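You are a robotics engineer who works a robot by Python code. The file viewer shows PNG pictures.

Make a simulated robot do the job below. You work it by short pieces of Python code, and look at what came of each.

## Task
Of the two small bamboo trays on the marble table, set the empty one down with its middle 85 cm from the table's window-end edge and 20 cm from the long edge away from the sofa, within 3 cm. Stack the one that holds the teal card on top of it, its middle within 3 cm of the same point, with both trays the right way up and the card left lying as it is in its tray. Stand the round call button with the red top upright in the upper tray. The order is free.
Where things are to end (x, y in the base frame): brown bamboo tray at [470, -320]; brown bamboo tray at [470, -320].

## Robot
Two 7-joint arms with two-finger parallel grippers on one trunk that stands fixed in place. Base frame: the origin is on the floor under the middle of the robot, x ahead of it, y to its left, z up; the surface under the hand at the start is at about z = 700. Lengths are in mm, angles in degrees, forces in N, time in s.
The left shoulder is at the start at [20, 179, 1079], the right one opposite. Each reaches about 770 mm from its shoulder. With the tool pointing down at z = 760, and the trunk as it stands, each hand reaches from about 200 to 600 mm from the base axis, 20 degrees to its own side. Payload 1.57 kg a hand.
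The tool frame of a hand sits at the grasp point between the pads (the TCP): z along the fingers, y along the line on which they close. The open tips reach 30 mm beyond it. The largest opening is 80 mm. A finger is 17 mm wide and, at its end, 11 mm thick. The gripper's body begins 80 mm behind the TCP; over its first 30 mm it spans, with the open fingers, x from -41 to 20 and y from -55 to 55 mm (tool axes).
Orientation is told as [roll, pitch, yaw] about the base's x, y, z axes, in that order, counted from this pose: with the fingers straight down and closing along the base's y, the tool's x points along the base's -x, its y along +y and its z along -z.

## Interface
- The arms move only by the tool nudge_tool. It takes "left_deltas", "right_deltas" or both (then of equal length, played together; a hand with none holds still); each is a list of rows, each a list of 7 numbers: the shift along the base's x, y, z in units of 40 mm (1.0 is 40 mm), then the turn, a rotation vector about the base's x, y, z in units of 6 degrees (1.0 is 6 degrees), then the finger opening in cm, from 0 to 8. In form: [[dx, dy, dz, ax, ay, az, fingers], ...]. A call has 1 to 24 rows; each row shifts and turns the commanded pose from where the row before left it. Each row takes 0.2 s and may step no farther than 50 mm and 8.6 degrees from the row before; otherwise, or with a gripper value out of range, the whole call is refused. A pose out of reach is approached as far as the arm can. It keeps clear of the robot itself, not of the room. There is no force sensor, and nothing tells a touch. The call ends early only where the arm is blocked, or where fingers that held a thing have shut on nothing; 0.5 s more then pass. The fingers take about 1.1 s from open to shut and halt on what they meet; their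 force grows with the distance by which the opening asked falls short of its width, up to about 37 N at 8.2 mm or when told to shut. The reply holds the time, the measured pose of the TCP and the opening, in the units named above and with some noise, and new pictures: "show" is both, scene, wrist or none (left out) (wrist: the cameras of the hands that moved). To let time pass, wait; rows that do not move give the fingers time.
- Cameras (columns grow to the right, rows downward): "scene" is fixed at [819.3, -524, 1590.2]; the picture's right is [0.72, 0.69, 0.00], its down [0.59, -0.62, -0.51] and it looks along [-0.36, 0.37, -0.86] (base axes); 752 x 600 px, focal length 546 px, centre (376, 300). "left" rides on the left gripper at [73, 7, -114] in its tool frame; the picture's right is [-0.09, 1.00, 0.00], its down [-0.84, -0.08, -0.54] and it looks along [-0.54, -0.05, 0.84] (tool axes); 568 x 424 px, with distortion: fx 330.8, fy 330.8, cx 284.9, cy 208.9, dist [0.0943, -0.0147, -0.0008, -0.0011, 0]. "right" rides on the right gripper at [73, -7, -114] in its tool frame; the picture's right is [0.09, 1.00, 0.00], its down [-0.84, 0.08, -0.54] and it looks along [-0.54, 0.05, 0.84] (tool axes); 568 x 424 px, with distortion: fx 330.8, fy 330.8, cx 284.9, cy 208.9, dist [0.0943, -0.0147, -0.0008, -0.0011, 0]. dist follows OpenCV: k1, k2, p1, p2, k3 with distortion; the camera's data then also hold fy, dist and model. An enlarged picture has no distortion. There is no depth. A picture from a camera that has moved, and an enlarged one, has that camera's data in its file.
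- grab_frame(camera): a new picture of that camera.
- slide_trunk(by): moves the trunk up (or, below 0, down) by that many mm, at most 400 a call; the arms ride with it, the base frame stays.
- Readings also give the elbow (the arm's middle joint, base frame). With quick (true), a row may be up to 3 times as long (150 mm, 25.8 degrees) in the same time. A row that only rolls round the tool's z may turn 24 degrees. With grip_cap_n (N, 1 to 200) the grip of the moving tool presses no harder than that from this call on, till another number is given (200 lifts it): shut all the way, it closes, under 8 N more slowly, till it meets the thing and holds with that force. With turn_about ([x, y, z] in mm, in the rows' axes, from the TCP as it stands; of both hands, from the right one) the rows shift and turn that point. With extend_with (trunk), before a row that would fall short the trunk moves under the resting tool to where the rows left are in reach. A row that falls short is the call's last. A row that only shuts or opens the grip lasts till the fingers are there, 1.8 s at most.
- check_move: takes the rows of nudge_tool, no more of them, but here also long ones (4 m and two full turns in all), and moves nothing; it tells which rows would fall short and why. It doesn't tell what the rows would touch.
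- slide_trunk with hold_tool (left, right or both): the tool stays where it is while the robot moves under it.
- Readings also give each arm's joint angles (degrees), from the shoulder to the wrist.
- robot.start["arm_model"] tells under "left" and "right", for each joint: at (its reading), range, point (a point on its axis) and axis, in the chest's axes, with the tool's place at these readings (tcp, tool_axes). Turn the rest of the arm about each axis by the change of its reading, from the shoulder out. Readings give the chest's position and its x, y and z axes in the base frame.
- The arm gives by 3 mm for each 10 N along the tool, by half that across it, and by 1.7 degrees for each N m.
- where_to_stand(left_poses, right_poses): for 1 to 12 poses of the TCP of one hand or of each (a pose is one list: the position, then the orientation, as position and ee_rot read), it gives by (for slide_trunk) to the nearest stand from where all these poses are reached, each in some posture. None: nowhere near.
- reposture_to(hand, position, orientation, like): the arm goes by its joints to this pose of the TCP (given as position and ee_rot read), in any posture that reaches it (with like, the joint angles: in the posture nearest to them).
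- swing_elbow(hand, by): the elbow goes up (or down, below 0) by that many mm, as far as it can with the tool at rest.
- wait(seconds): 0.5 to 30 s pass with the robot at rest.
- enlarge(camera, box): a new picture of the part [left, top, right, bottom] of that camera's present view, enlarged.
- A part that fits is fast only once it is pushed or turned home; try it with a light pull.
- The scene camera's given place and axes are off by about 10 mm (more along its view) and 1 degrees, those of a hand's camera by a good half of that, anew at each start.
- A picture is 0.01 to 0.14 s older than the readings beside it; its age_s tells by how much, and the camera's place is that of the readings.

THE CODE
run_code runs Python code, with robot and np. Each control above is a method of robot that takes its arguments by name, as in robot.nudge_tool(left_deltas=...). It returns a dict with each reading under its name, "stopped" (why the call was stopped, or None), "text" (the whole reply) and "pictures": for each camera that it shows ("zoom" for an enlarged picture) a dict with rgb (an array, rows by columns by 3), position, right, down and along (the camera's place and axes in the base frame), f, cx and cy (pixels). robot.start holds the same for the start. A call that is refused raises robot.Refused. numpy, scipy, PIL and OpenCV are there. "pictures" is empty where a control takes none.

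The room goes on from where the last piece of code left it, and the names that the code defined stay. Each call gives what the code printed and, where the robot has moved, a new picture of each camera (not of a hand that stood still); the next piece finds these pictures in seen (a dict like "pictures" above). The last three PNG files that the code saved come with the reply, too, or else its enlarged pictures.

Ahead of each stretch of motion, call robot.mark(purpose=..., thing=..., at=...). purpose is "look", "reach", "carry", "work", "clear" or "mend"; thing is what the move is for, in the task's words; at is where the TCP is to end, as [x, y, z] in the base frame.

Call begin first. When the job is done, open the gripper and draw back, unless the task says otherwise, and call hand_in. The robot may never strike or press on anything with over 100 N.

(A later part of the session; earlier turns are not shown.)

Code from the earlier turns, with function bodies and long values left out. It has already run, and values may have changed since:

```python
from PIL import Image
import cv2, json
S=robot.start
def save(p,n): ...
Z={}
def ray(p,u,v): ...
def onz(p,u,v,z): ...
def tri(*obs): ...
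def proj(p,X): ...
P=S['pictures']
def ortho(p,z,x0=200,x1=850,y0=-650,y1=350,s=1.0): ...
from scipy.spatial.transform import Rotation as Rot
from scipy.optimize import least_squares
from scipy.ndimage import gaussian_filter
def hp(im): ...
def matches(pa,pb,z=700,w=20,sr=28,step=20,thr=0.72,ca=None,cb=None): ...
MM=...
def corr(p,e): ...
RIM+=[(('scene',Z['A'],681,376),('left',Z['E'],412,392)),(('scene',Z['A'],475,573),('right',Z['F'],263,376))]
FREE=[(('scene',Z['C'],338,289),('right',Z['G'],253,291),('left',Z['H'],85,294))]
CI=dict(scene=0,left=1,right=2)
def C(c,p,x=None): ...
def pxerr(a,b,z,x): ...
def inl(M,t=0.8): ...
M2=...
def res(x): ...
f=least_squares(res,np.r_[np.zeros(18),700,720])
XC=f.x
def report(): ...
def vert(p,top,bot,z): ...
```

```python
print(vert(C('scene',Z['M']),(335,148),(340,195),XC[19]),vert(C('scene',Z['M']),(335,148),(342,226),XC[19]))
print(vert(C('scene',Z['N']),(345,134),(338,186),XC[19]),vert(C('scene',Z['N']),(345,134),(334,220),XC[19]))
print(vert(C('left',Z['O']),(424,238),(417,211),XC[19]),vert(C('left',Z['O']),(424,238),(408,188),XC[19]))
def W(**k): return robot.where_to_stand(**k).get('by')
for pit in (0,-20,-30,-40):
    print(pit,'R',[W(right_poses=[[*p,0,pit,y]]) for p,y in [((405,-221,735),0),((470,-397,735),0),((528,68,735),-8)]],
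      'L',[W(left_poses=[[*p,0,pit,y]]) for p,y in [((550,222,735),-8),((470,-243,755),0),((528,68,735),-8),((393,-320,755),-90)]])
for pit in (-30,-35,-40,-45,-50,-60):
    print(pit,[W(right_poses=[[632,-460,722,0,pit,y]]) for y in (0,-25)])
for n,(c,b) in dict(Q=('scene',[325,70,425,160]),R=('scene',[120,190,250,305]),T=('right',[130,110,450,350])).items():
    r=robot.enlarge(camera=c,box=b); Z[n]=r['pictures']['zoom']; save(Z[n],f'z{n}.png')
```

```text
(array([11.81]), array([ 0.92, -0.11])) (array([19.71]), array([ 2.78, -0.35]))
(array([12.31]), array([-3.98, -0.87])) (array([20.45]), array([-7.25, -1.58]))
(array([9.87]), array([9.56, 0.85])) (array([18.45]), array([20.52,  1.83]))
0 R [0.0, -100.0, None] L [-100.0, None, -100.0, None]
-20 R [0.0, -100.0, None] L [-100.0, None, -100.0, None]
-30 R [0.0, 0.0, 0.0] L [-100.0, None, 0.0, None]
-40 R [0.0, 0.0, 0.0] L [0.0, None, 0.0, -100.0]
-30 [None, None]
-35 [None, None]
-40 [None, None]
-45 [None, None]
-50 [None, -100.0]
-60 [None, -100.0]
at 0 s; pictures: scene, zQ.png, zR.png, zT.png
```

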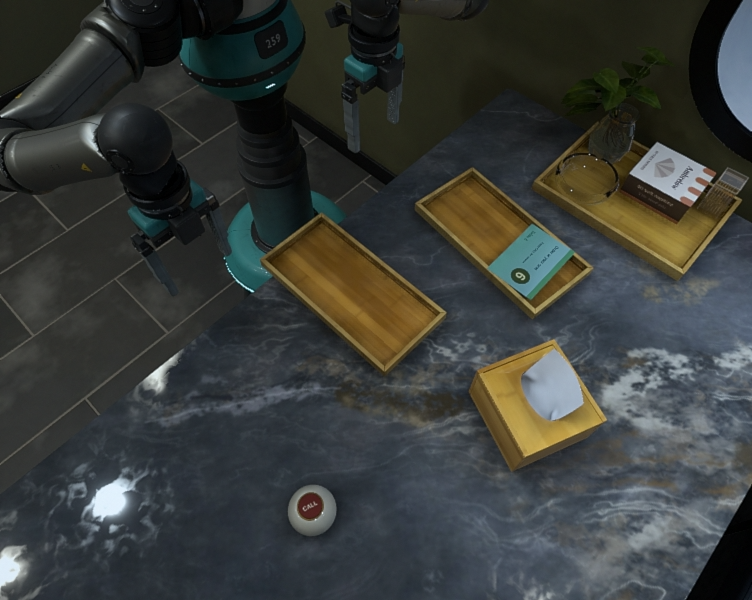

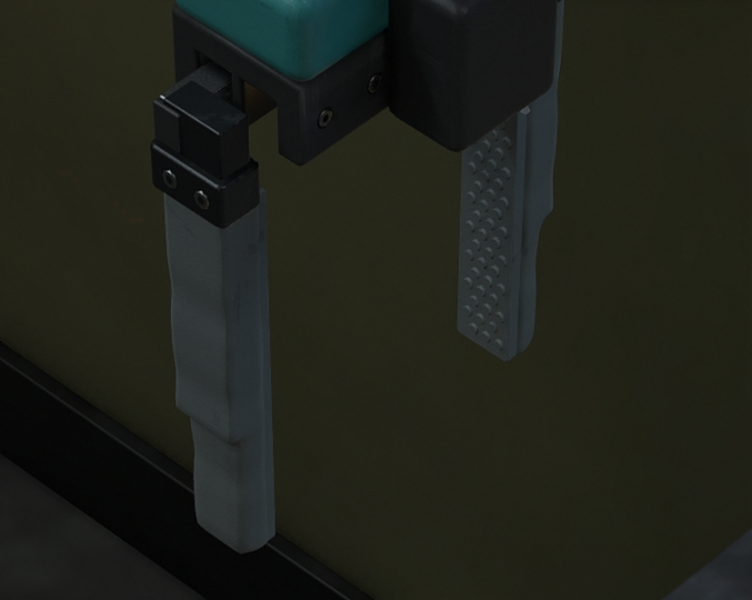

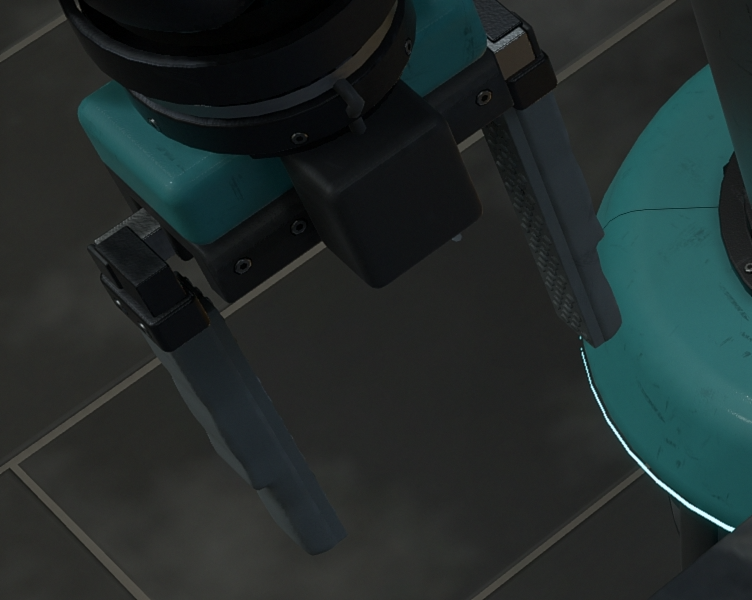

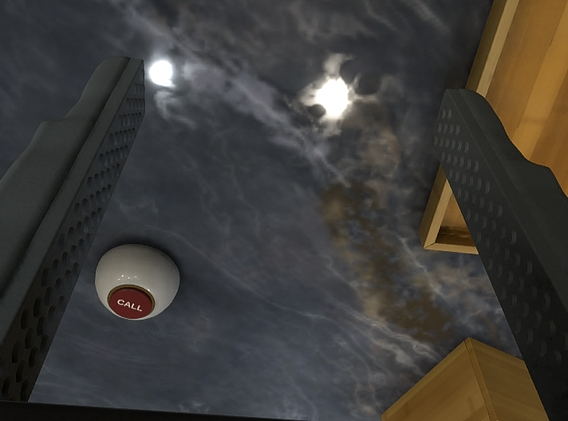

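```python
R0=np.diag([-1.,1,-1])
def RR(e): return Rot.from_euler('xyz',e,degrees=True)
def toolR(e): return RR(e).as_matrix()@R0
def state(n=6):
    rs=[robot.grab_frame(camera='scene') for _ in range(n)]
    return rs
robot.mark(purpose='reach',thing='empty bamboo tray',at=[393,-221,734])
r=robot.slide_trunk(by=-120);print(r['text']);LAST=r
def row(p0,e0,p1,e1,g): return [*((np.array(p1,float)-p0)/40),*(np.degrees((RR(e1)*RR(e0).inv()).as_rotvec())/6),g]
def chk(hand,wps,r=None):
    r=r or LAST;p,e=np.array(r[hand+'_position']),r[hand+'_ee_rot'];rows=[]
    for q,f in wps: rows.append([float(v) for v in row(p,e,q,f,4)]);p,e=np.array(q,float),f
    return robot.check_move(**{hand+'_deltas':rows})['text']
print(chk('right',[([393,-221,770],[0,-30,-1]),([393,-221,734],[0,-30,-1]),([458,-397,760],[0,-30,0]),([458,-397,734],[0,-30,0])]))
for pit,y in [(-40,0),(-45,0),(-50,0),(-45,-5)]:
    e=[0,pit,y];t=np.array([642,-465,711])-20*toolR(e)[:,2]
    print(pit,y,t,chk('right',[([458,-397,800],[0,-30,0]),(t+[-20,0,60],e),(t,e)]))
print(robot.grab_frame(camera='scene').keys())
```

```text
t: 2.1
left_position: [338.0, -14.7, 862.8]
left_ee_rot: [0.0, 0.0, -0.1]
left_gripper_width: 80.1
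left_joint angles: [86.8, 14.3, -63.9, 103.9, 93.2, -115.3, 89.6]
left_elbow: [308.2, 227.6, 955.9]
right_position: [340.5, -367.6, 851.4]
right_ee_rot: [0.0, 0.0, 0.0]
right_gripper_width: 79.8
right_joint angles: [68.0, 75.7, -43.8, 105.5, 91.4, -115.3, 27.9]
right_elbow: [113.3, -455.6, 945.9]
trunk travel left (down, up): [-13.0, 557.0]
chest position: [0.8, 0.5, 960.5]
chest axes: [[1.0, 0.0, 0.0001], [0.0, 1.0, 0.0], [-0.0001, 0.0, 1.0]]
every row is in reach
-40 0 [ 629.14 -465.    726.32] every row is in reach
-45 0 [ 627.86 -465.    725.14] every row is in reach
-50 0 [ 626.68 -465.    723.86] every row is in reach
-45 -5 [ 627.91 -463.77  725.14] every row is in reach
dict_keys(['stopped', 'text', 'taken', 'pictures'])
at 2 s; pictures: scene, right, left
```

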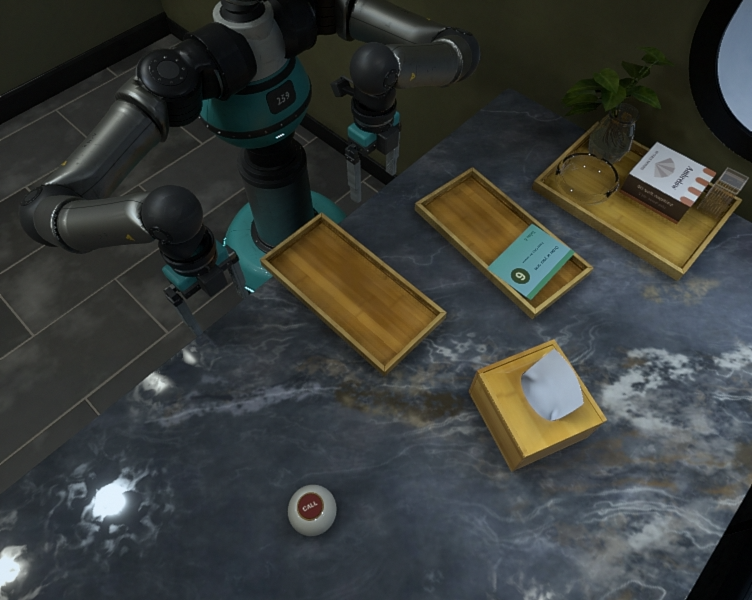

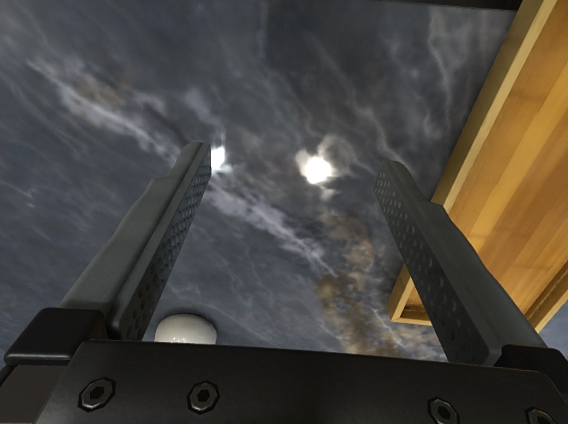

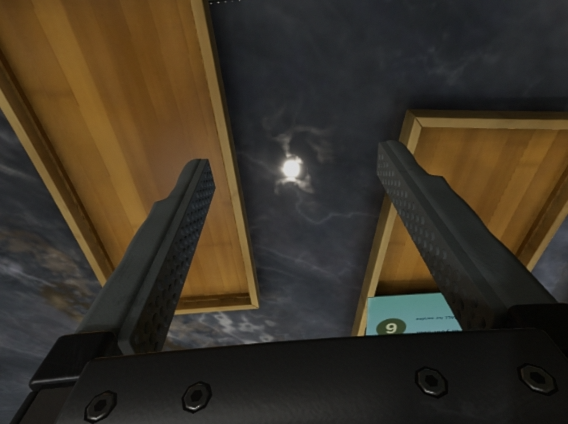

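```python
def snap(c,n=8):
    ps=[robot.grab_frame(camera=c)['pictures'][c] for _ in range(n)]
    q=dict(ps[-1]);q['rgb']=np.mean([p['rgb'] for p in ps],0).round().astype(np.uint8)
    for k in('position','right','down','along'): q[k]=np.mean([p[k] for p in ps],0)
    q['sd']=np.std([p['position'] for p in ps],0);return q
P1={c:snap(c) for c in CI};print([(c,P1[c]['position'],P1[c]['sd']) for c in CI])
def chk2(L,Rr,r=None):
    r=r or LAST;kw={}
    for hand,wps in(('left',L),('right',Rr)):
        p,e=np.array(r[hand+'_position']),r[hand+'_ee_rot'];rows=[]
        for q,f in wps: rows.append([float(v) for v in row(p,e,q,f,4)]);p,e=np.array(q,float),f
        kw[hand+'_deltas']=rows
    return robot.check_move(**kw)['text']
for pit in(-5,-10,-15,-20):
    e=[0,pit,-8];t=np.array([528,68,710])-24*toolR(e)[:,2]
    print(pit,chk2([([340,300,880],[0,-15,0])]*4,[([460,-397,790],[0,pit,0]),(t+[0,0,50],e),(t,e),([460,-397,790],[0,pit,0])]))
def addm(a,pa,b,pb,n=35,**k):
    m=matches(pa,pb,z=XC[18],sr=8,ca=C(a,pa),cb=C(b,pb),thr=0.85,**k)
    m=inl([((a,pa,*x[0]),(b,pb,*x[1])) for x in m],0.6);print(a,b,len(m));return m[::max(1,len(m)//n)]
M2+=addm('scene',P1['scene'],'right',P1['right'])+addm('scene',P1['scene'],'left',P1['left'])
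f=least_squares(res,XC);XC=f.x
print(XC[:18].reshape(3,6),XC[18:],np.median(abs(f.fun)),abs(f.fun).max());report()
for h,z in(('left','Q'),('right','R')):
    T=np.array(S[h+'_position'])
    print(h,[proj(C('scene',Z[z]),T+[a,b,-30]) for a in(-8.5,8.5) for b in(-40,40)])
print([proj(C('right',Z['T']),np.array(S['right_position'])+[a,b,-30]) for a in(-8.5,8.5) for b in(-40,40)])
```

```text
[('scene', array([ 819.3, -524. , 1590.2]), array([0., 0., 0.])), ('left', array([266.9,  -9.6, 977.2]), array([0., 0., 0.])), ('right', array([ 269. , -373.5,  964.8]), array([0., 0., 0.]))]
-5 every row is in reach
-10 every row is in reach
-15 every row is in reach
-20 every row is in reach
scene right 134
scene left 57
[[ 4.29 -4.82 19.77 -0.12  0.56  0.32]
 [ 0.    2.8  -3.14 -0.62  0.65  0.72]
 [-2.02 -1.08 -0.97 -1.07 -0.15 -0.43]] [697.   716.56] 0.2921008284943087 2.6807137701439556
A [[ 241.5  -219.69  716.56]
 [ 244.67  -58.73  716.56]
 [ 575.87  -65.46  716.56]
 [ 572.86 -227.01  716.56]] [ 408.72 -142.72  716.56] [331.44 160.99 331.26 161.57]
B [[365.22  89.95 716.56]
 [388.3  251.15 716.56]
 [716.51 203.51 716.56]
 [693.88  41.86 716.56]] [540.98 146.62 716.56] [332.16 162.85 331.66 163.22]
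card [[570.98  63.1  716.56]
 [570.43 210.01 716.56]
 [671.9  208.27 716.56]
 [671.12  62.62 716.56]]
inner A [[ 248.47 -212.13  716.56]
 [ 252.53  -66.29  716.56]
 [ 568.37  -72.55  716.56]
 [ 565.34 -218.87  716.56]]
(array([ 643.08, -463.79,  738.04]), [np.float64(0.1440843042549551), np.float64(0.16332237278821868), np.float64(0.2036381167965203)])
left [array([200.76, 500.07]), array([426.86, 333.85]), array([251.4, 535. ]), array([477.29, 366.52])]
right [array([299.23, 490.43]), array([539.57, 312.17]), array([337.98, 527.96]), array([578.64, 346.89])]
[array([139.36,  55.43]), array([436.86,  83.88]), array([141.13, 112.37]), array([421.93, 137.9 ])]
at 2 s; pictures: scene
```

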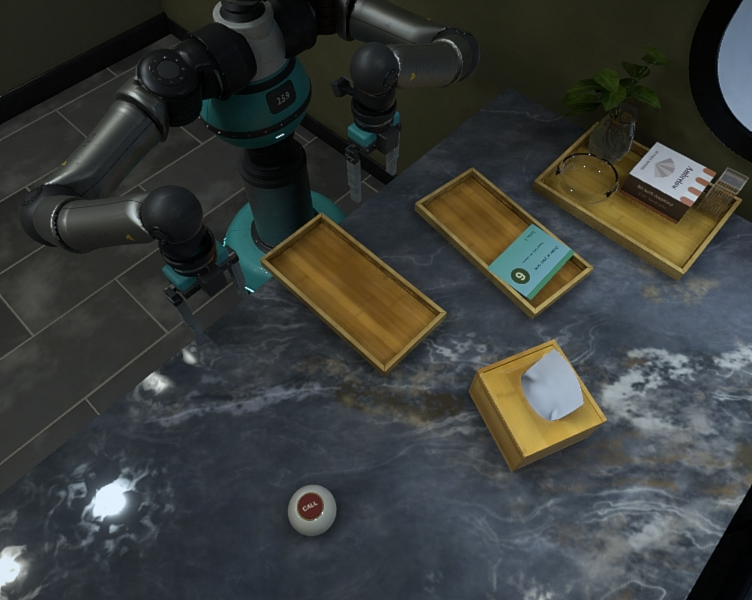

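```python
from scipy.interpolate import PchipInterpolator
from scipy.spatial.transform import Slerp
CMD={h:[np.array(LAST[h+'_position'],float),np.array(LAST[h+'_ee_rot'],float),8.0] for h in('left','right')}
def plan(hand,wps,n,gend=0.7):
    """smooth path through waypoints (pos, euler, grip cm), eased at both ends"""
    pts=[CMD[hand]]+[[np.array(p,float),np.array(e,float),g] for p,e,g in wps]
    d=np.r_[0,np.cumsum([max(np.linalg.norm(b[0]-a[0]),1e-3)**0.8 for a,b in zip(pts,pts[1:])])];d/=d[-1]
    t=np.linspace(0,1,n+1);s=np.clip(0.5-0.5*np.cos(np.pi*t),0,1)
    Pp=PchipInterpolator(d,[p[0] for p in pts])(s);E=PchipInterpolator(d,[p[1] for p in pts])(s)
    G=[pts[min(len(pts)-1,max(1,int(np.searchsorted(d,x))))][2] for x in s]
    rows=[[float(v) for v in row(Pp[i],E[i],Pp[i+1],E[i+1],G[i+1])] for i in range(n)]
    return rows,pts[-1],Pp
def go(n,right=None,left=None,dry=False,**kw):
    global LAST
    k={};ends={}
    for h,w in(('right',right),('left',left)):
        if w: k[h+'_deltas'],ends[h],pp=plan(h,w,n)
        if w and dry: print(pp)
    c=robot.check_move(**k)['text']
    if dry or 'every row is in reach' not in c: print('CHECK',c);return
    r=robot.nudge_tool(**k,**kw);LAST=r
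    for h in ends: CMD[h]=ends[h];print(h,'cmd',CMD[h][0],'is',r[h+'_position'],r[h+'_ee_rot'],r[h+'_gripper_width'],r[h+'_joint angles'],r[h+'_elbow'])
    print('stopped',r['stopped'],'chest',r['chest position']);return r
def grip(hand,g,**kw):
    global LAST
    r=robot.nudge_tool(**{hand+'_deltas':[[0,0,0,0,0,0,g]]},**kw);CMD[hand][2]=g;LAST=r
    print(r[hand+'_position'],r[hand+'_ee_rot'],r[hand+'_gripper_width'],r['stopped']);return r
eA=[0,-10,-1.2]
tA=np.array([407.5,-220,705])-30*toolR(eA)[:,2]+[0,0,1.5];print(tA)
robot.mark(purpose='reach',thing='empty bamboo tray',at=[float(v) for v in tA])
r=go(9,right=[(tA+[0,0,30],eA,3.6)])
P2={c:snap(c,4) for c in('scene','right')}
```

```text
[ 402.29 -219.89  736.04]
right cmd [ 402.29 -219.89  766.04] is [402.4, -221.2, 761.8] [-0.1, -9.8, -1.0] 36.2 [61.3, 55.3, -52.1, 115.0, 72.5, -103.0, 51.6] [188.2, -403.2, 885.8]
stopped None chest [0.8, 0.5, 960.5]
at 4 s; pictures: scene, right
```

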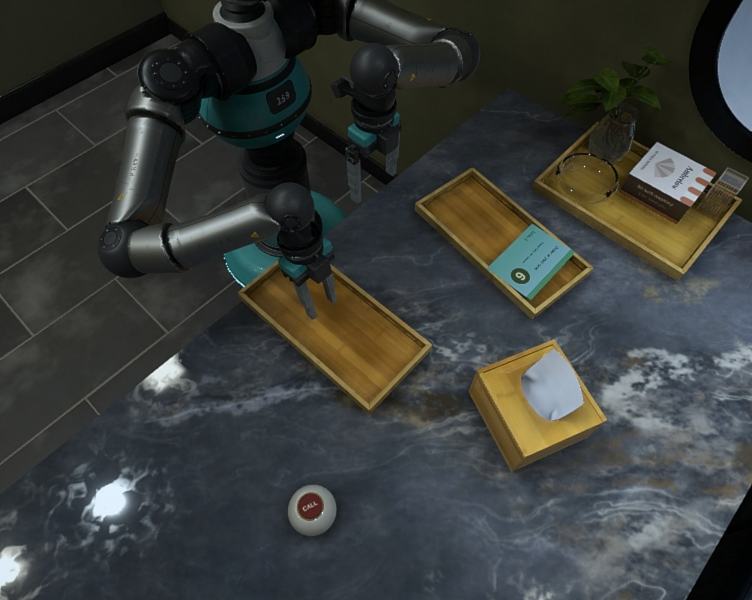

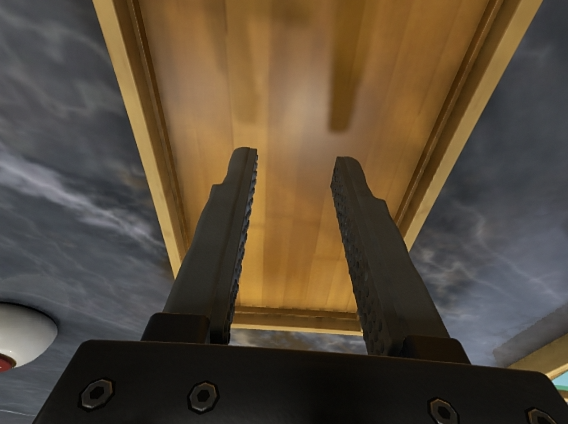

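```python
d=np.abs(P2['scene']['rgb'].astype(int)-P1['scene']['rgb'].astype(int)).clip(0,60)*4
Image.fromarray(d.astype(np.uint8)).save('diff.png')
def zoom(n,c,b):
    Z[n]=robot.enlarge(camera=c,box=b)['pictures']['zoom']; save(Z[n],f'z{n}.png');return Z[n]
zoom('A2','scene',[228,245,440,415]);zoom('T2','right',[220,125,380,245])
print(r['text'])
```

```text
t: 4.2
left_position: [339.3, -16.0, 861.4]
left_ee_rot: [0.0, 0.0, -0.1]
left_gripper_width: 80.1
left_joint angles: [86.7, 14.3, -64.0, 103.9, 93.1, -115.2, 89.6]
left_elbow: [308.2, 227.6, 955.9]
right_position: [402.4, -221.2, 761.8]
right_ee_rot: [-0.1, -9.8, -1.0]
right_gripper_width: 36.2
right_joint angles: [61.3, 55.3, -52.1, 115.0, 72.5, -103.0, 51.6]
right_elbow: [188.2, -403.2, 885.8]
right joints allow a turn about the tool's z of: [120.0, -220.0]
trunk travel left (down, up): [-13.0, 557.0]
chest position: [0.8, 0.5, 960.5]
chest axes: [[1.0, 0.0, -0.0001], [0.0, 1.0, 0.0], [0.0001, 0.0, 1.0]]
at 4 s; pictures: diff.png, zA2.png, zT2.png
```

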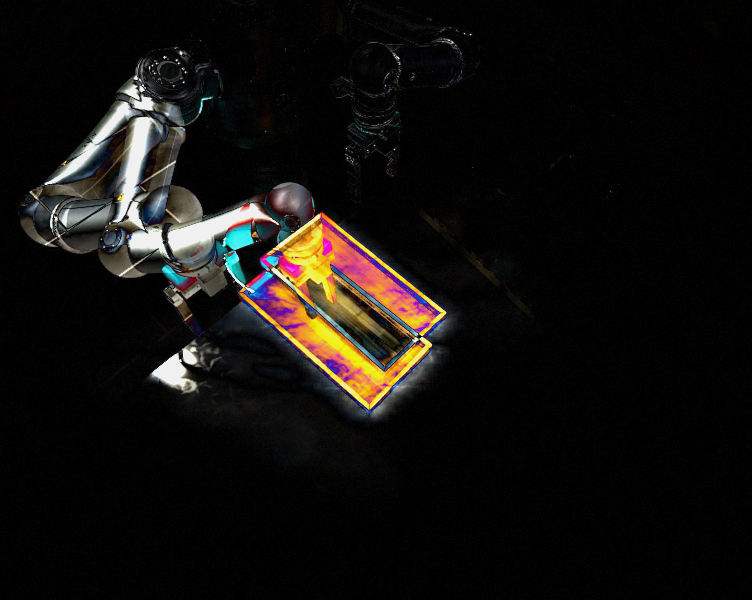

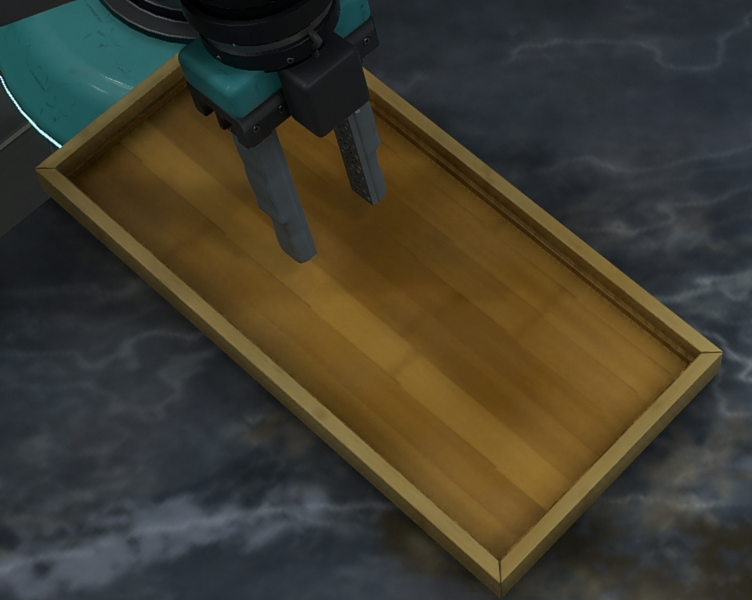

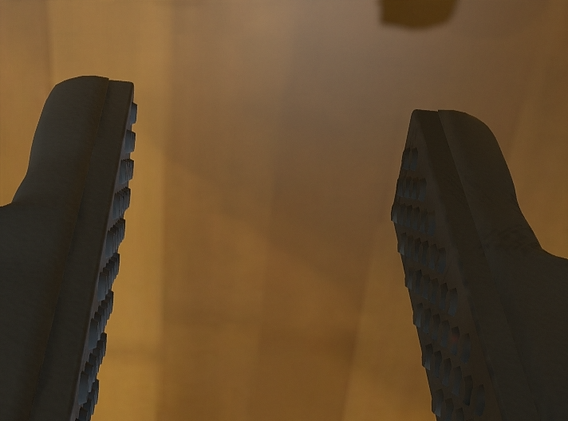

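```python
def FK(h,r):
    m=S['arm_model'][h];p=np.array(m['tcp']);A=np.array(m['tool_axes']).T
    for i in range(6,-1,-1):
        Rm=Rot.from_rotvec(np.radians(r[h+'_joint angles'][i]-m['at'][i])*np.array(m['axis'][i])).as_matrix()
        o=np.array(m['point'][i]);p=o+Rm@(p-o);A=Rm@A
    return p+[0,0,r['chest position'][2]],A
def tcp_cam(h,p):
    B0=np.stack([P[h][k] for k in('right','down','along')],1);A0=np.array(S['arm_model'][h]['tool_axes']).T
    B=np.stack([p[k] for k in('right','down','along')],1);A=B@np.linalg.inv(B0)@A0
    return p['position']-A@np.array([73,7 if h=='left' else -7,-114]),A
print(FK('right',r)[0],tcp_cam('right',P2['right'])[0],tcp_cam('right',P1['right'])[0],tcp_cam('right',P['right'])[0],FK('right',S)[0])
print(FK('left',r)[0],tcp_cam('left',P1['left'])[0],tcp_cam('left',P['left'])[0],FK('left',S)[0])
M2+=addm('scene',P2['scene'],'right',P2['right'],w=14,step=12)
def tp(h,r,v): p,A=FK(h,r);return p+A@np.array(v,float)
KN=[('scene',Z['Q'],458,331,tp('left',S,[8.5,41,30])),('scene',Z['Q'],509,364,tp('left',S,[-8.5,41,30])),('scene',Z['Q'],275,535,tp('left',S,[-8.5,-41,30])),
 ('scene',Z['R'],594,349,tp('right',S,[-8.5,41,30])),('scene',Z['R'],347,535,tp('right',S,[-8.5,-41,30])),
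 ('scene',Z['A2'],374,206,tp('right',r,[-8.5,19.2,30])),('scene',Z['A2'],317,253,tp('right',r,[-8.5,-19.2,30]))]
p_,A_=tcp_cam('right',Z['T2'])
KN+=[('right',Z['T2'],133,82,p_+A_@[8.5,-19.2,29.7]),('right',Z['T2'],413,109,p_+A_@[8.5,19.2,29.7])]
res0=res
def res(x):
    r_=list(res0(x))
    for c,p,u,v,X in KN:
        o,d=ray(C(c,p,x),u,v);r_+=list(np.cross(X-o,d)/(0.5 if c!='scene' else 1.0))
    return np.array(r_)
f=least_squares(res,XC);XC=f.x
print(XC[:18].reshape(3,6),XC[18:],np.median(abs(f.fun)),abs(f.fun).max(),f.fun[-27:]);report()
Q=np.array([onz(C('scene',Z['A2']),*q,XC[19]) for q in [(36,168),(722,352),(501,584)]]);print(Q,(Q[0]+Q[1])/2,(Q[0]+Q[2])/2,np.degrees(np.arctan2(*(Q[2]-Q[0])[1::-1])))
_=zoom('W1','right',[70,0,230,280]);_=zoom('W2','right',[390,0,560,260])
```

```text
[ 402.49 -220.39  762.48] [ 402.51 -220.22  761.42] [ 342.08 -366.59  850.85] [ 340.96 -367.23  970.37] [ 339.82 -367.99  969.94]
[338.72 -15.91 862.1 ] [339.89 -16.46 863.19] [339.64 -17.13 982.96] [339.01 -15.21 982.53]
scene right 108
[[ 1.38 -5.69 28.63 -0.12  0.42 -0.05]
 [-6.99  1.51 -3.23 -0.52  0.92  0.43]
 [-3.5   2.14 -1.57 -0.6  -0.03 -0.8 ]] [699.43 718.96] 0.5086390103146717 3.068246619663266 [-2.23 -1.31  0.59 -2.2  -1.27  0.54 -1.63 -0.91  0.54 -0.77 -2.38 -0.13
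  0.02 -2.74 -0.45  0.21 -1.23 -0.55  0.23 -1.09 -0.46  1.52 -0.76  1.05
  0.93 -0.39  0.53]
A [[ 241.23 -224.31  718.96]
 [ 243.21  -65.11  718.96]
 [ 570.59  -69.38  718.96]
 [ 568.73 -229.22  718.96]] [ 405.94 -147.    718.96] [327.54 159.21 327.41 159.84]
B [[361.26  82.86 718.96]
 [382.93 242.57 718.96]
 [707.85 197.88 718.96]
 [686.56  37.69 718.96]] [534.65 140.25 718.96] [328.42 161.18 327.98 161.6 ]
card [[564.87  57.81 718.96]
 [563.31 203.22 718.96]
 [663.69 202.26 718.96]
 [663.91  58.07 718.96]]
inner A [[ 248.06 -216.78  718.96]
 [ 251.02  -72.53  718.96]
 [ 563.22  -76.45  718.96]
 [ 561.25 -221.22  718.96]]
(array([ 639.88, -462.83,  740.36]), [np.float64(0.054552417864106056), np.float64(0.1777527967766642), np.float64(0.1861176275913795)])
[[ 268.29 -300.62  718.96]
 [ 593.21 -135.56  718.96]
 [ 596.9  -295.46  718.96]] [ 430.75 -218.09  718.96] [ 432.6  -298.04  718.96] 0.9005282871982192
at 4 s; pictures: zW1.png, zW2.png
```

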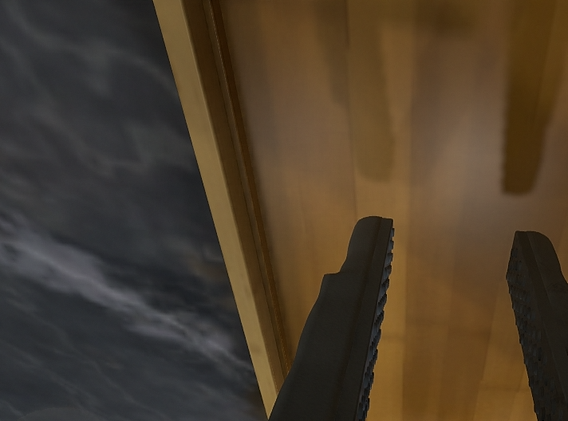

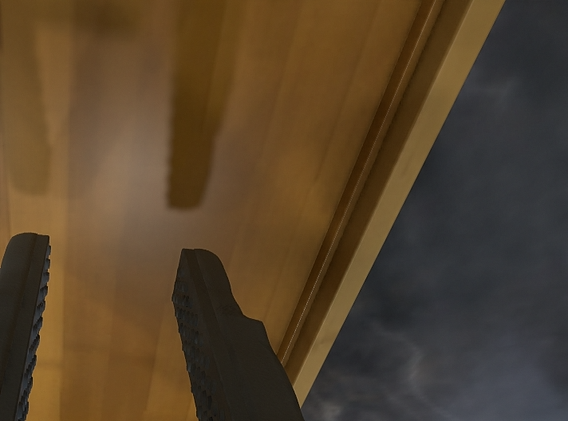

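```python
def key(c,p): return (c,)+tuple(np.round(p['position'],1))
LINES=[('right',Z['W1'],[(152,0),(265,420)],Z['A2'],[(36,168),(501,584)]),('right',Z['W2'],[(505,0),(303,404)],Z['A2'],[(722,352),(368,70)])]
VO={}
def fit():
    global XC,VO
    keys=sorted({key(a[0],a[1]) for m in M2+RIM for a in m if a[0]!='scene'})
    grp={}
    for L,zi,s in((M2,18,0.6),(RIM,19,1.0)):
        for a,b in L: grp.setdefault((id(a[1]),id(b[1]),zi),[a[0],a[1],b[0],b[1],zi,s,[],[]]);g=grp[(id(a[1]),id(b[1]),zi)];d=ray(a[1],a[2],a[3])[1];g[6].append([d@a[1][k] for k in('right','down','along')]);g[7].append(b[2:4])
    def rs(x):
        vo={k:x[20+6*i:26+6*i] for i,k in enumerate(keys)}
        def CC(c,p,own=True): return corr(p,x[6*CI[c]:6*CI[c]+6]+(vo.get(key(c,p),0) if own else 0))
        r_=[x[:18]/np.array([6,6,14,.7,.7,.7]+[3,3,5,.5,.5,.5]*2),[(x[18]-700)/4],x[20:]/np.tile([.8,.8,.8,.08,.08,.08],len(keys))]
        for ca,pa,cb,pb,zi,s,D,U in grp.values():
            a=CC(ca,pa);d=np.array(D)@np.stack([a[k] for k in('right','down','along')]);X=a['position']+d*((x[zi]-a['position'][2])/d[:,2:])
            r_.append(((proj(CC(cb,pb),X)-np.array(U))/s).ravel())
        for o in FREE: r_.append(np.array(tri(*[(CC(a[0],a[1]),a[2],a[3]) for a in o])[1])/0.7)
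        for c,p,uv,ps,uvs in LINES:
            a,b=[onz(CC('scene',ps),*q,x[19]) for q in uvs];t=(b-a)/np.linalg.norm(b-a)
            r_.append([np.cross(t,onz(CC(c,p),*q,x[19])-a)[2]/0.4 for q in uv])
        for c,p,u,v,X in KN:
            o,d=ray(CC(c,p,False),u,v);r_.append(np.cross(X-o,d)/(0.6 if c!='scene' else 1.5))
        return np.concatenate(r_)
    f=least_squares(rs,np.r_[XC,np.zeros(6*len(keys))]);XC=f.x[:20];VO={k:f.x[20+6*i:26+6*i] for i,k in enumerate(keys)}
    print(XC[:18].reshape(3,6),XC[18:],f.x[20:].reshape(-1,6),np.median(abs(f.fun)),abs(f.fun).max(),f.fun[-31:],np.sqrt(np.diag(np.linalg.inv(f.jac.T@f.jac)))[18:20],sep='\n')
def C(c,p,x=None): return corr(p,XC[6*CI[c]:6*CI[c]+6]+VO.get(key(c,p),0))
fit();report()
Q=np.array([onz(C('scene',Z['A2']),*q,XC[19]) for q in [(36,168),(722,352),(501,584)]]);print(Q,(Q[0]+Q[1])/2,(Q[0]+Q[2])/2,np.degrees(np.arctan2(*(Q[2]-Q[0])[1::-1])))
print(np.array([onz(C('right',Z['W1']),*q,XC[19]) for q in [(152,0),(180,0),(265,420)]]))
```

```text
[[ 0.51 -4.93 22.74 -0.03  0.49  0.13]
 [-3.77  2.55 -5.42 -0.52  0.6   0.53]
 [-4.29  1.29 -3.48 -0.82 -0.03 -0.61]]
[700.59 721.89]
[[ 0.26  0.35  0.59  0.01  0.01  0.02]
 [-0.53 -0.17 -0.73 -0.02  0.   -0.01]
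 [-0.17 -0.09  0.51  0.04 -0.01  0.03]
 [-0.5  -1.19 -0.43  0.01 -0.01 -0.02]
 [ 0.63  0.78 -0.28 -0.05  0.03 -0.03]]
0.20280353655100689
3.9590586310191775
[-1.63 -3.96 -0.28 -2.05  0.09 -0.14 -0.19  0.09 -0.18 -0.23  0.18  0.18
 -0.   -0.41 -0.34  0.2  -0.26 -0.45  0.12  0.46 -0.34 -0.34  0.33 -0.17
 -0.21  0.08  0.24  0.03  0.08  0.33  0.12]
[0.98 0.98]
A [[ 241.   -224.27  721.89]
 [ 243.42  -64.5   721.89]
 [ 572.02  -70.08  721.89]
 [ 569.68 -230.39  721.89]] [ 406.53 -147.31  721.89] [328.73 159.78 328.65 160.33]
B [[362.38  83.53 721.89]
 [384.59 243.77 721.89]
 [710.52 197.48 721.89]
 [688.67  36.86 721.89]] [536.54 140.41 721.89] [329.61 161.77 329.2  162.1 ]
card [[566.66  57.54 721.89]
 [565.53 203.47 721.89]
 [666.23 202.06 721.89]
 [666.01  57.4  721.89]]
inner A [[ 247.88 -216.74  721.89]
 [ 251.25  -71.98  721.89]
 [ 564.61  -77.14  721.89]
 [ 562.19 -222.34  721.89]]
(array([ 640.02, -464.67,  741.59]), [np.float64(0.1540129027858147), np.float64(0.263245754556961), np.float64(0.16046447123261842)])
[[ 267.96 -300.93  721.89]
 [ 594.52 -136.55  721.89]
 [ 597.74 -296.92  721.89]] [ 431.24 -218.74  721.89] [ 432.85 -298.93  721.89] 0.6976344245440509
[[ 347.36 -300.62  721.89]
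 [ 346.75 -293.59  721.89]
 [ 527.87 -299.35  721.89]]
at 4 s; pictures: none, as the robot has not moved
```

```python
CMD['right'][0]=np.array([402.5,-220.5,762.0]);CMD['left'][0]=np.array([339.,-15.8,862.3])
eA=[0,-10,0.6]
tA=np.array([432.6,-296.2,711])-30*toolR(eA)[:,2];print(tA)
robot.mark(purpose='reach',thing='empty bamboo tray',at=[float(v) for v in tA])
r=go(8,right=[(tA+[-2,5,24],eA,3.6),(tA,eA,3.6)])
print(FK('right',r)[0])
_=zoom('A3','scene',[228,245,440,415]);_=zoom('T3','right',[200,90,400,240])
```

```text
[ 427.39 -296.25  740.54]
right cmd [ 427.39 -296.25  740.54] is [426.2, -297.7, 742.0] [-0.2, -10.1, 0.6] 36.2 [57.3, 62.7, -50.2, 104.6, 72.3, -94.8, 34.0] [159.7, -430.4, 892.7]
stopped None chest [0.7, 0.5, 960.5]
[ 426.03 -298.46  741.82]
at 6 s; pictures: scene, right, zA3.png, zT3.png
```

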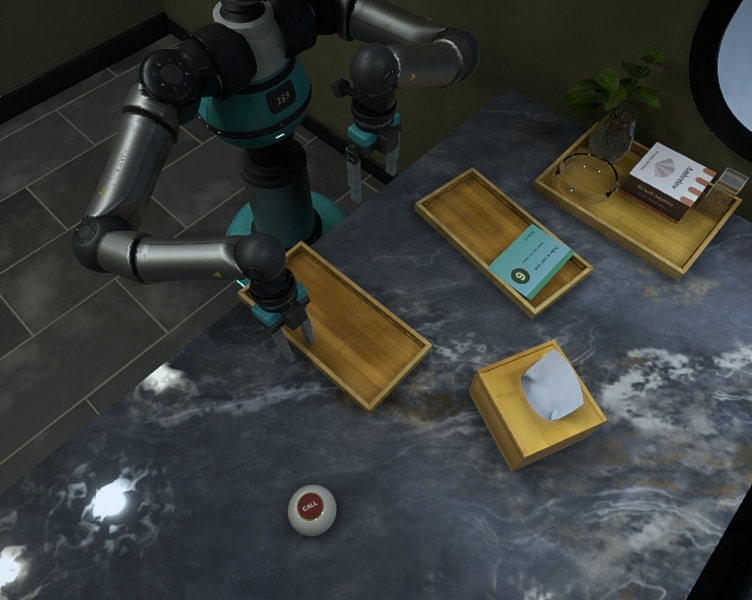

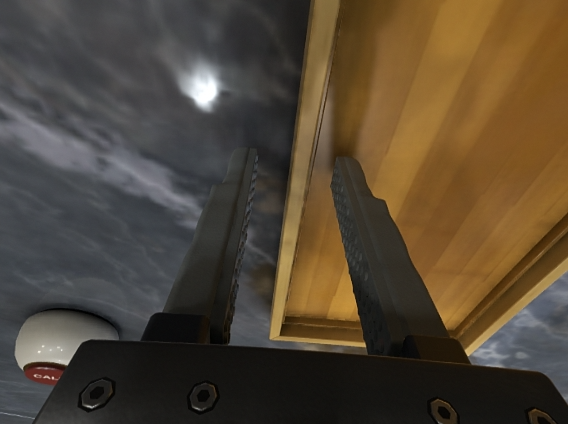

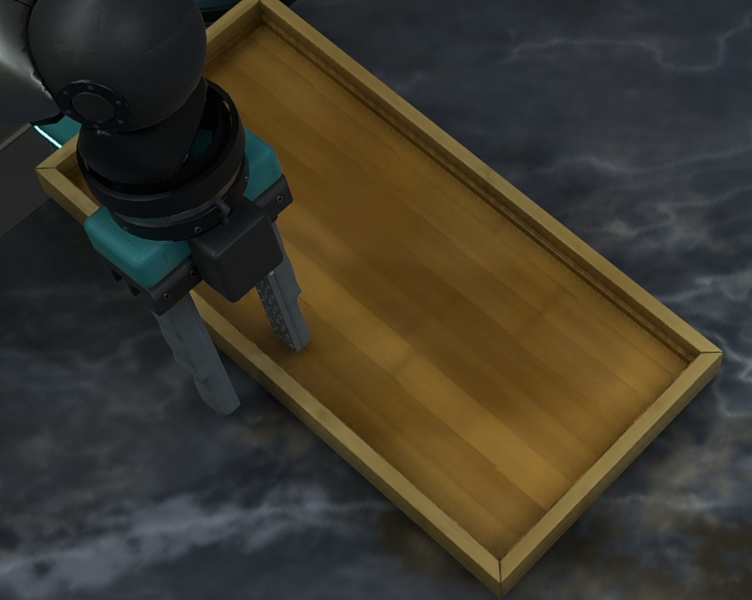

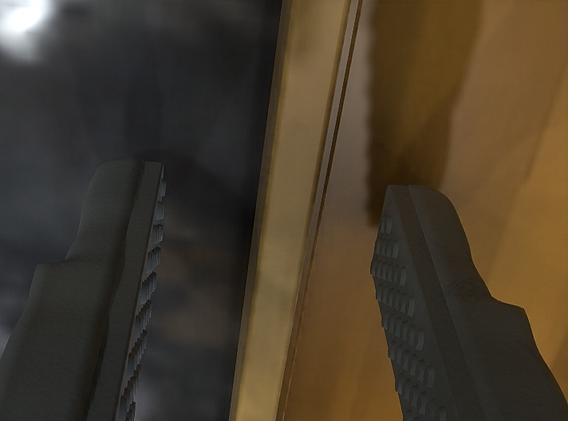

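```python
def sync(h='right'):
    CMD[h][0]=(FK(h,LAST)[0]+np.array(LAST[h+'_position']))/2;return CMD[h][0]
r=robot.nudge_tool(right_deltas=[[0,1.5/40,-2/40,0,0,0,2.0],[0,0,0,0,0,0,0]]);LAST=r;CMD['right'][2]=0
print(sync(),r['right_gripper_width'],r['stopped'])
gA=CMD['right'][0].copy();G0=snap('right',2);_=zoom('A4','scene',[228,245,440,415])
if 2<r['right_gripper_width']<10:
    robot.mark(purpose='carry',thing='empty bamboo tray',at=[464,-393,740])
    r=go(5,right=[(gA+[3,-8,24],eA,0),(gA+[12,-30,32],eA,0)])
    G1=snap('right',2);save(G0,'g0.png')
```

```text
[ 426.78 -295.6   740.6 ] 10.5 None
at 7 s; pictures: scene, right, zA4.png
```

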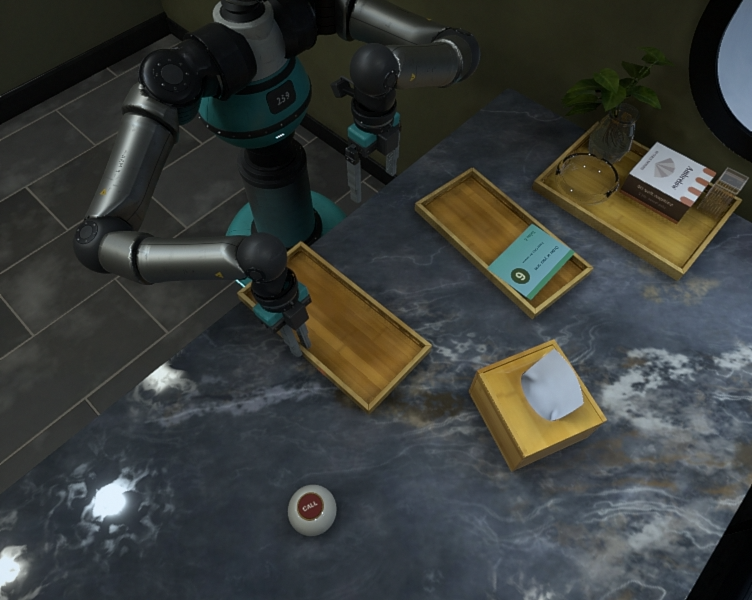

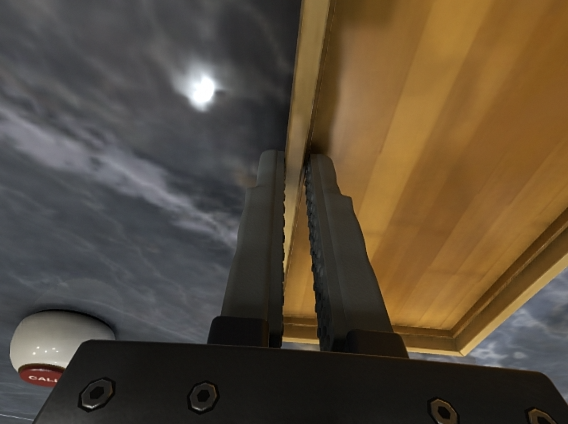

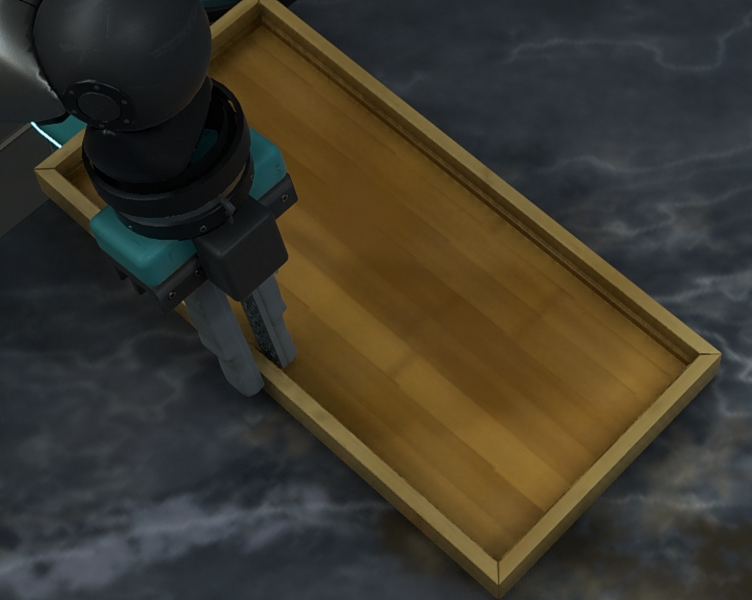

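```python
_=zoom('T4','right',[250,125,350,205]);_=zoom('T5','scene',[275,325,330,370]);print(r['text'])
```

```text
t: 7.1
left_position: [339.3, -16.0, 861.3]
left_ee_rot: [0.0, 0.0, -0.1]
left_gripper_width: 80.1
left_joint angles: [86.7, 14.3, -64.0, 103.9, 93.1, -115.2, 89.6]
left_elbow: [308.2, 227.6, 955.9]
right_position: [427.0, -295.9, 741.0]
right_ee_rot: [0.0, -10.2, 0.6]
right_gripper_width: 10.5
right_joint angles: [57.2, 62.3, -50.3, 104.6, 72.2, -94.7, 34.3]
right_elbow: [157.2, -430.4, 891.5]
right joints allow a turn about the tool's z of: [140.0, -200.0]
trunk travel left (down, up): [-13.0, 557.0]
chest position: [0.8, 0.5, 960.5]
chest axes: [[1.0, 0.0, 0.0], [0.0, 1.0, 0.0], [0.0, 0.0, 1.0]]
at 7 s; pictures: zT4.png, zT5.png
```

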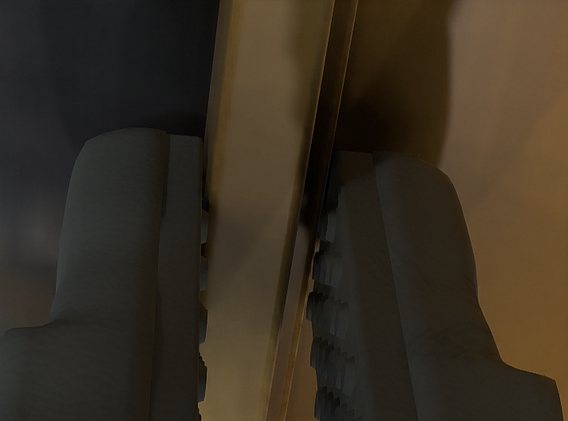

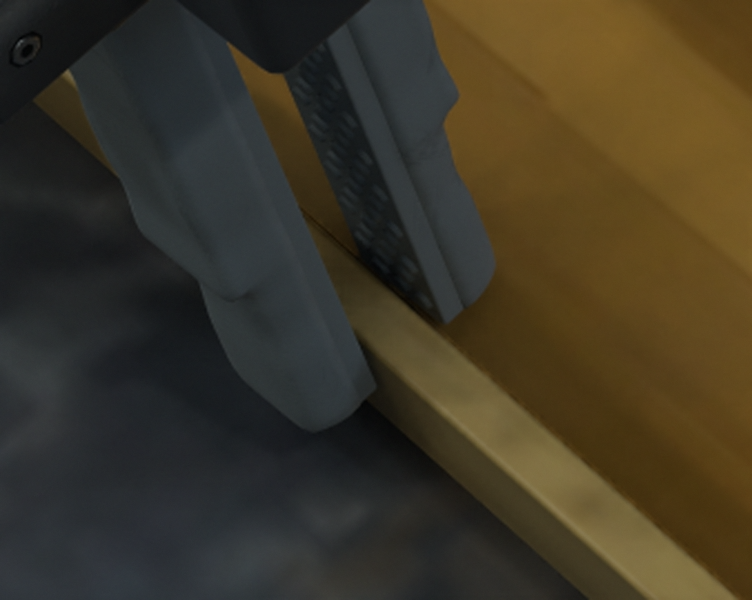

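```python
robot.mark(purpose='carry',thing='empty bamboo tray',at=[464,-393,740])
r=go(5,right=[(gA+[2,-5,20],eA,0),(gA+[10,-25,28],eA,0)])
G1=snap('right',2);save(G0,'g0.png');_=zoom('A5','scene',[218,250,430,425]);_=zoom('T6','right',[250,125,350,205])
```

```text
right cmd [ 436.78 -320.6   768.6 ] is [437.6, -320.0, 768.4] [-0.1, -10.2, 0.6] 10.4 [61.0, 62.5, -48.6, 99.7, 74.0, -98.1, 29.1] [162.9, -428.1, 901.6]
stopped None chest [0.9, 0.4, 960.5]
at 8 s; pictures: scene, right, g0.png, zA5.png, zT6.png
```

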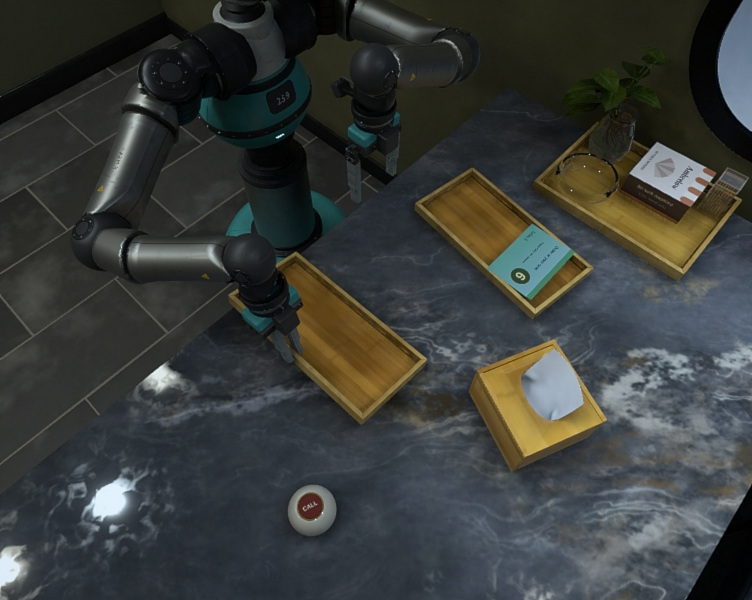

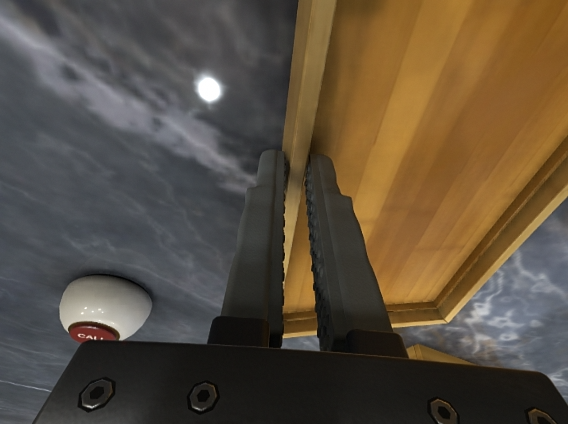

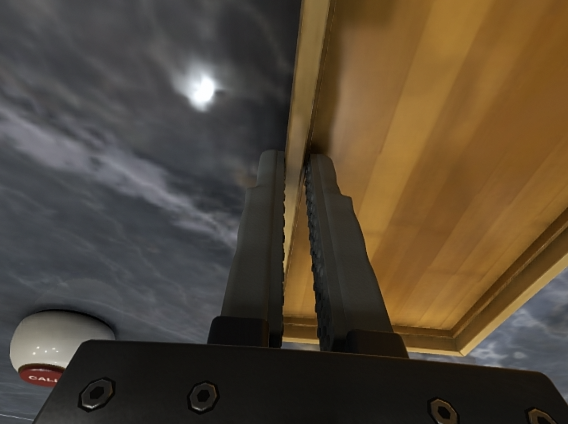

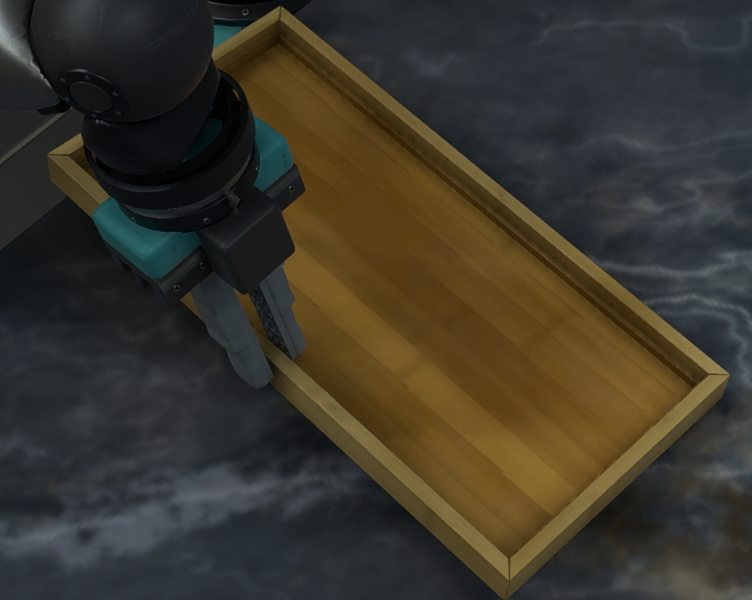

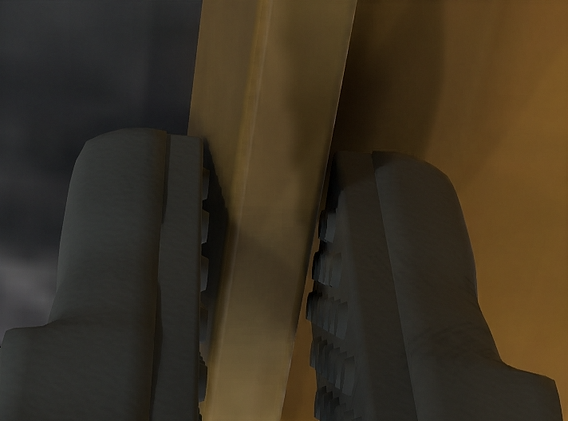

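```python
LT,WT=329.0,160.4
def corners(L=LT,Wd=WT): return dict(nr=[-L/2,-Wd/2,0],nl=[-L/2,Wd/2,0],fl=[L/2,Wd/2,0],fr=[L/2,-Wd/2,0])
def traypose(obs,x0,L=LT,Wd=WT):
    K=corners(L,Wd)
    def rs(x): return np.concatenate([np.cross(x[:3]+RR(x[3:]).apply(K[k])-ray(C(c,p),u,v)[0],ray(C(c,p),u,v)[1]) for c,p,k,u,v in obs])
    f=least_squares(rs,np.array(x0,float));print('pose',f.x,'res',abs(f.fun).max());print({k:f.x[:3]+RR(f.x[3:]).apply(K[k]) for k in K});return f.x
x=traypose([('scene',Z['A5'],'nr',48,154),('scene',Z['A5'],'nl',281,6),('scene',Z['A5'],'fl',730,374),('scene',Z['A5'],'fr',510,581),('right',G1,'fl',447,322)],[440,-240,730,-10,0,0])
x=traypose([('scene',Z['A4'],'nr',34,169),('scene',Z['A4'],'fl',721,353),('scene',Z['A4'],'fr',499,584),('right',G0,'fl',465,356)],[440,-240,730,-10,0,0])
```

```text
pose [ 442.19 -242.74  735.89  -10.07    0.12    0.34] res 0.452811632368622
{'nr': array([ 278.19, -322.68,  750.26]), 'nl': array([ 277.19, -164.75,  722.22]), 'fl': array([ 606.18, -162.8 ,  721.51]), 'fr': array([ 607.18, -320.73,  749.55])}
pose [ 431.09 -219.48  722.18    0.6     0.24    0.84] res 0.5481385326341979
{'nr': array([ 267.78, -302.08,  722.03]), 'nl': array([ 265.43, -141.71,  723.72]), 'fl': array([ 594.4 , -136.88,  722.33]), 'fr': array([ 596.74, -297.26,  720.65])}
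at 8 s; pictures: none, as the robot has not moved
```

```python
def hand_on(c,yaw,s,side,roll,pit,zt,half=75.0):
    Rm=Rot.from_euler('ZXY',[yaw,roll,pit],degrees=True);e=Rm.as_euler('xyz',degrees=True)
    tip=np.r_[c,zt]+RR([0,0,yaw]).apply([s,side*half,0]);return tip-30*toolR(e)[:,2],e
cB=np.array([536.5,140.4]);yB=-8.1
for yaw,cy,roll,pit,s in [(0,-315,0,-30,-20),(0,-315,-6,-30,-20),(0,-315,-8,-20,-20),(0,-315,-8,-30,-20),(0,-315,-10,-20,-20),(0,-315,-10,-30,-20),(0,-315,-12,-15,-20),(0,-315,-12,-25,-20),(0,-315,-15,-10,-20),(0,-315,-15,-20,-20),(0,-315,-15,-30,-20)]:
    cT=np.array([468,cy]);L=[];Rr=[]
    for c,y,z in[(cB,yB,790),(cB,yB,709),(cB,yB,760),(cT,yaw,760),(cT,yaw,729)]:
        L.append(hand_on(c,y,s,1,roll,pit,z));Rr.append(hand_on(c,y,12,-1,0,-10,z))
    print(yaw,cy,roll,pit,s,chk2(L,Rr)[:260])
```

```text
0 -315 0 -30 -20 left hand would fall short: row 4, 5 (row 4: joint 2 at its end (1 is at the shoulder); short by 13.0 mm and 0.0 degrees; no clear posture reaches the last pose from here; it does with the tool turned by [-13.0, 0.0, -7.0] degrees about the base axes; with ext
0 -315 -6 -30 -20 every row is in reach
0 -315 -8 -20 -20 every row is in reach
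0 -315 -8 -30 -20 every row is in reach
0 -315 -10 -20 -20 every row is in reach
0 -315 -10 -30 -20 every row is in reach
0 -315 -12 -15 -20 every row is in reach
0 -315 -12 -25 -20 every row is in reach
0 -315 -15 -10 -20 every row is in reach
0 -315 -15 -20 -20 every row is in reach
0 -315 -15 -30 -20 every row is in reach
at 8 s; pictures: scene
```

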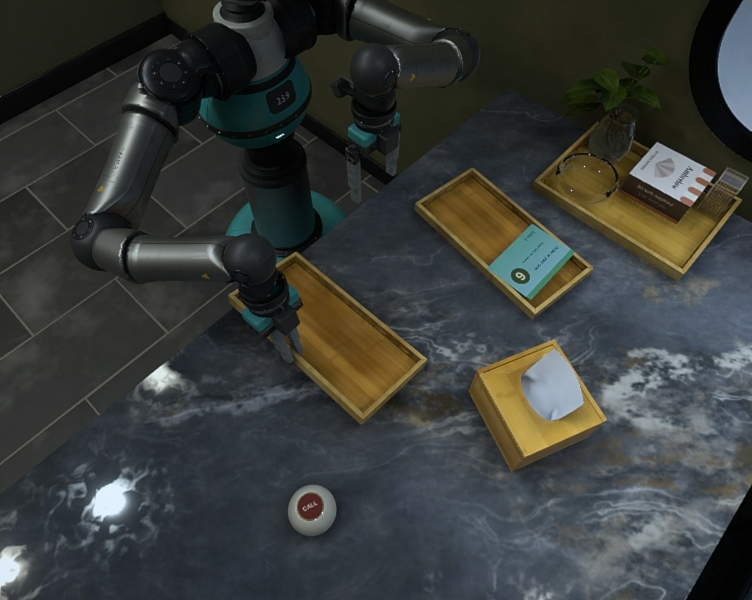

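```python
sync()
tgt=np.array([464.0,-390.5,740.8])
robot.mark(purpose='carry',thing='empty bamboo tray',at=[float(v) for v in tgt])
r=go(8,right=[(tgt+[-2,5,14],eA,0),(tgt,eA,0)])
_=zoom('A6','scene',[195,280,410,465])
```

```text
right cmd [ 464.  -390.5  740.8] is [464.0, -388.8, 740.8] [0.3, -10.2, 0.6] 10.4 [61.4, 62.7, -50.7, 82.6, 73.4, -91.4, 13.1] [166.6, -427.0, 904.8]
stopped None chest [0.8, 0.5, 960.4]
at 10 s; pictures: scene, right, zA6.png
```

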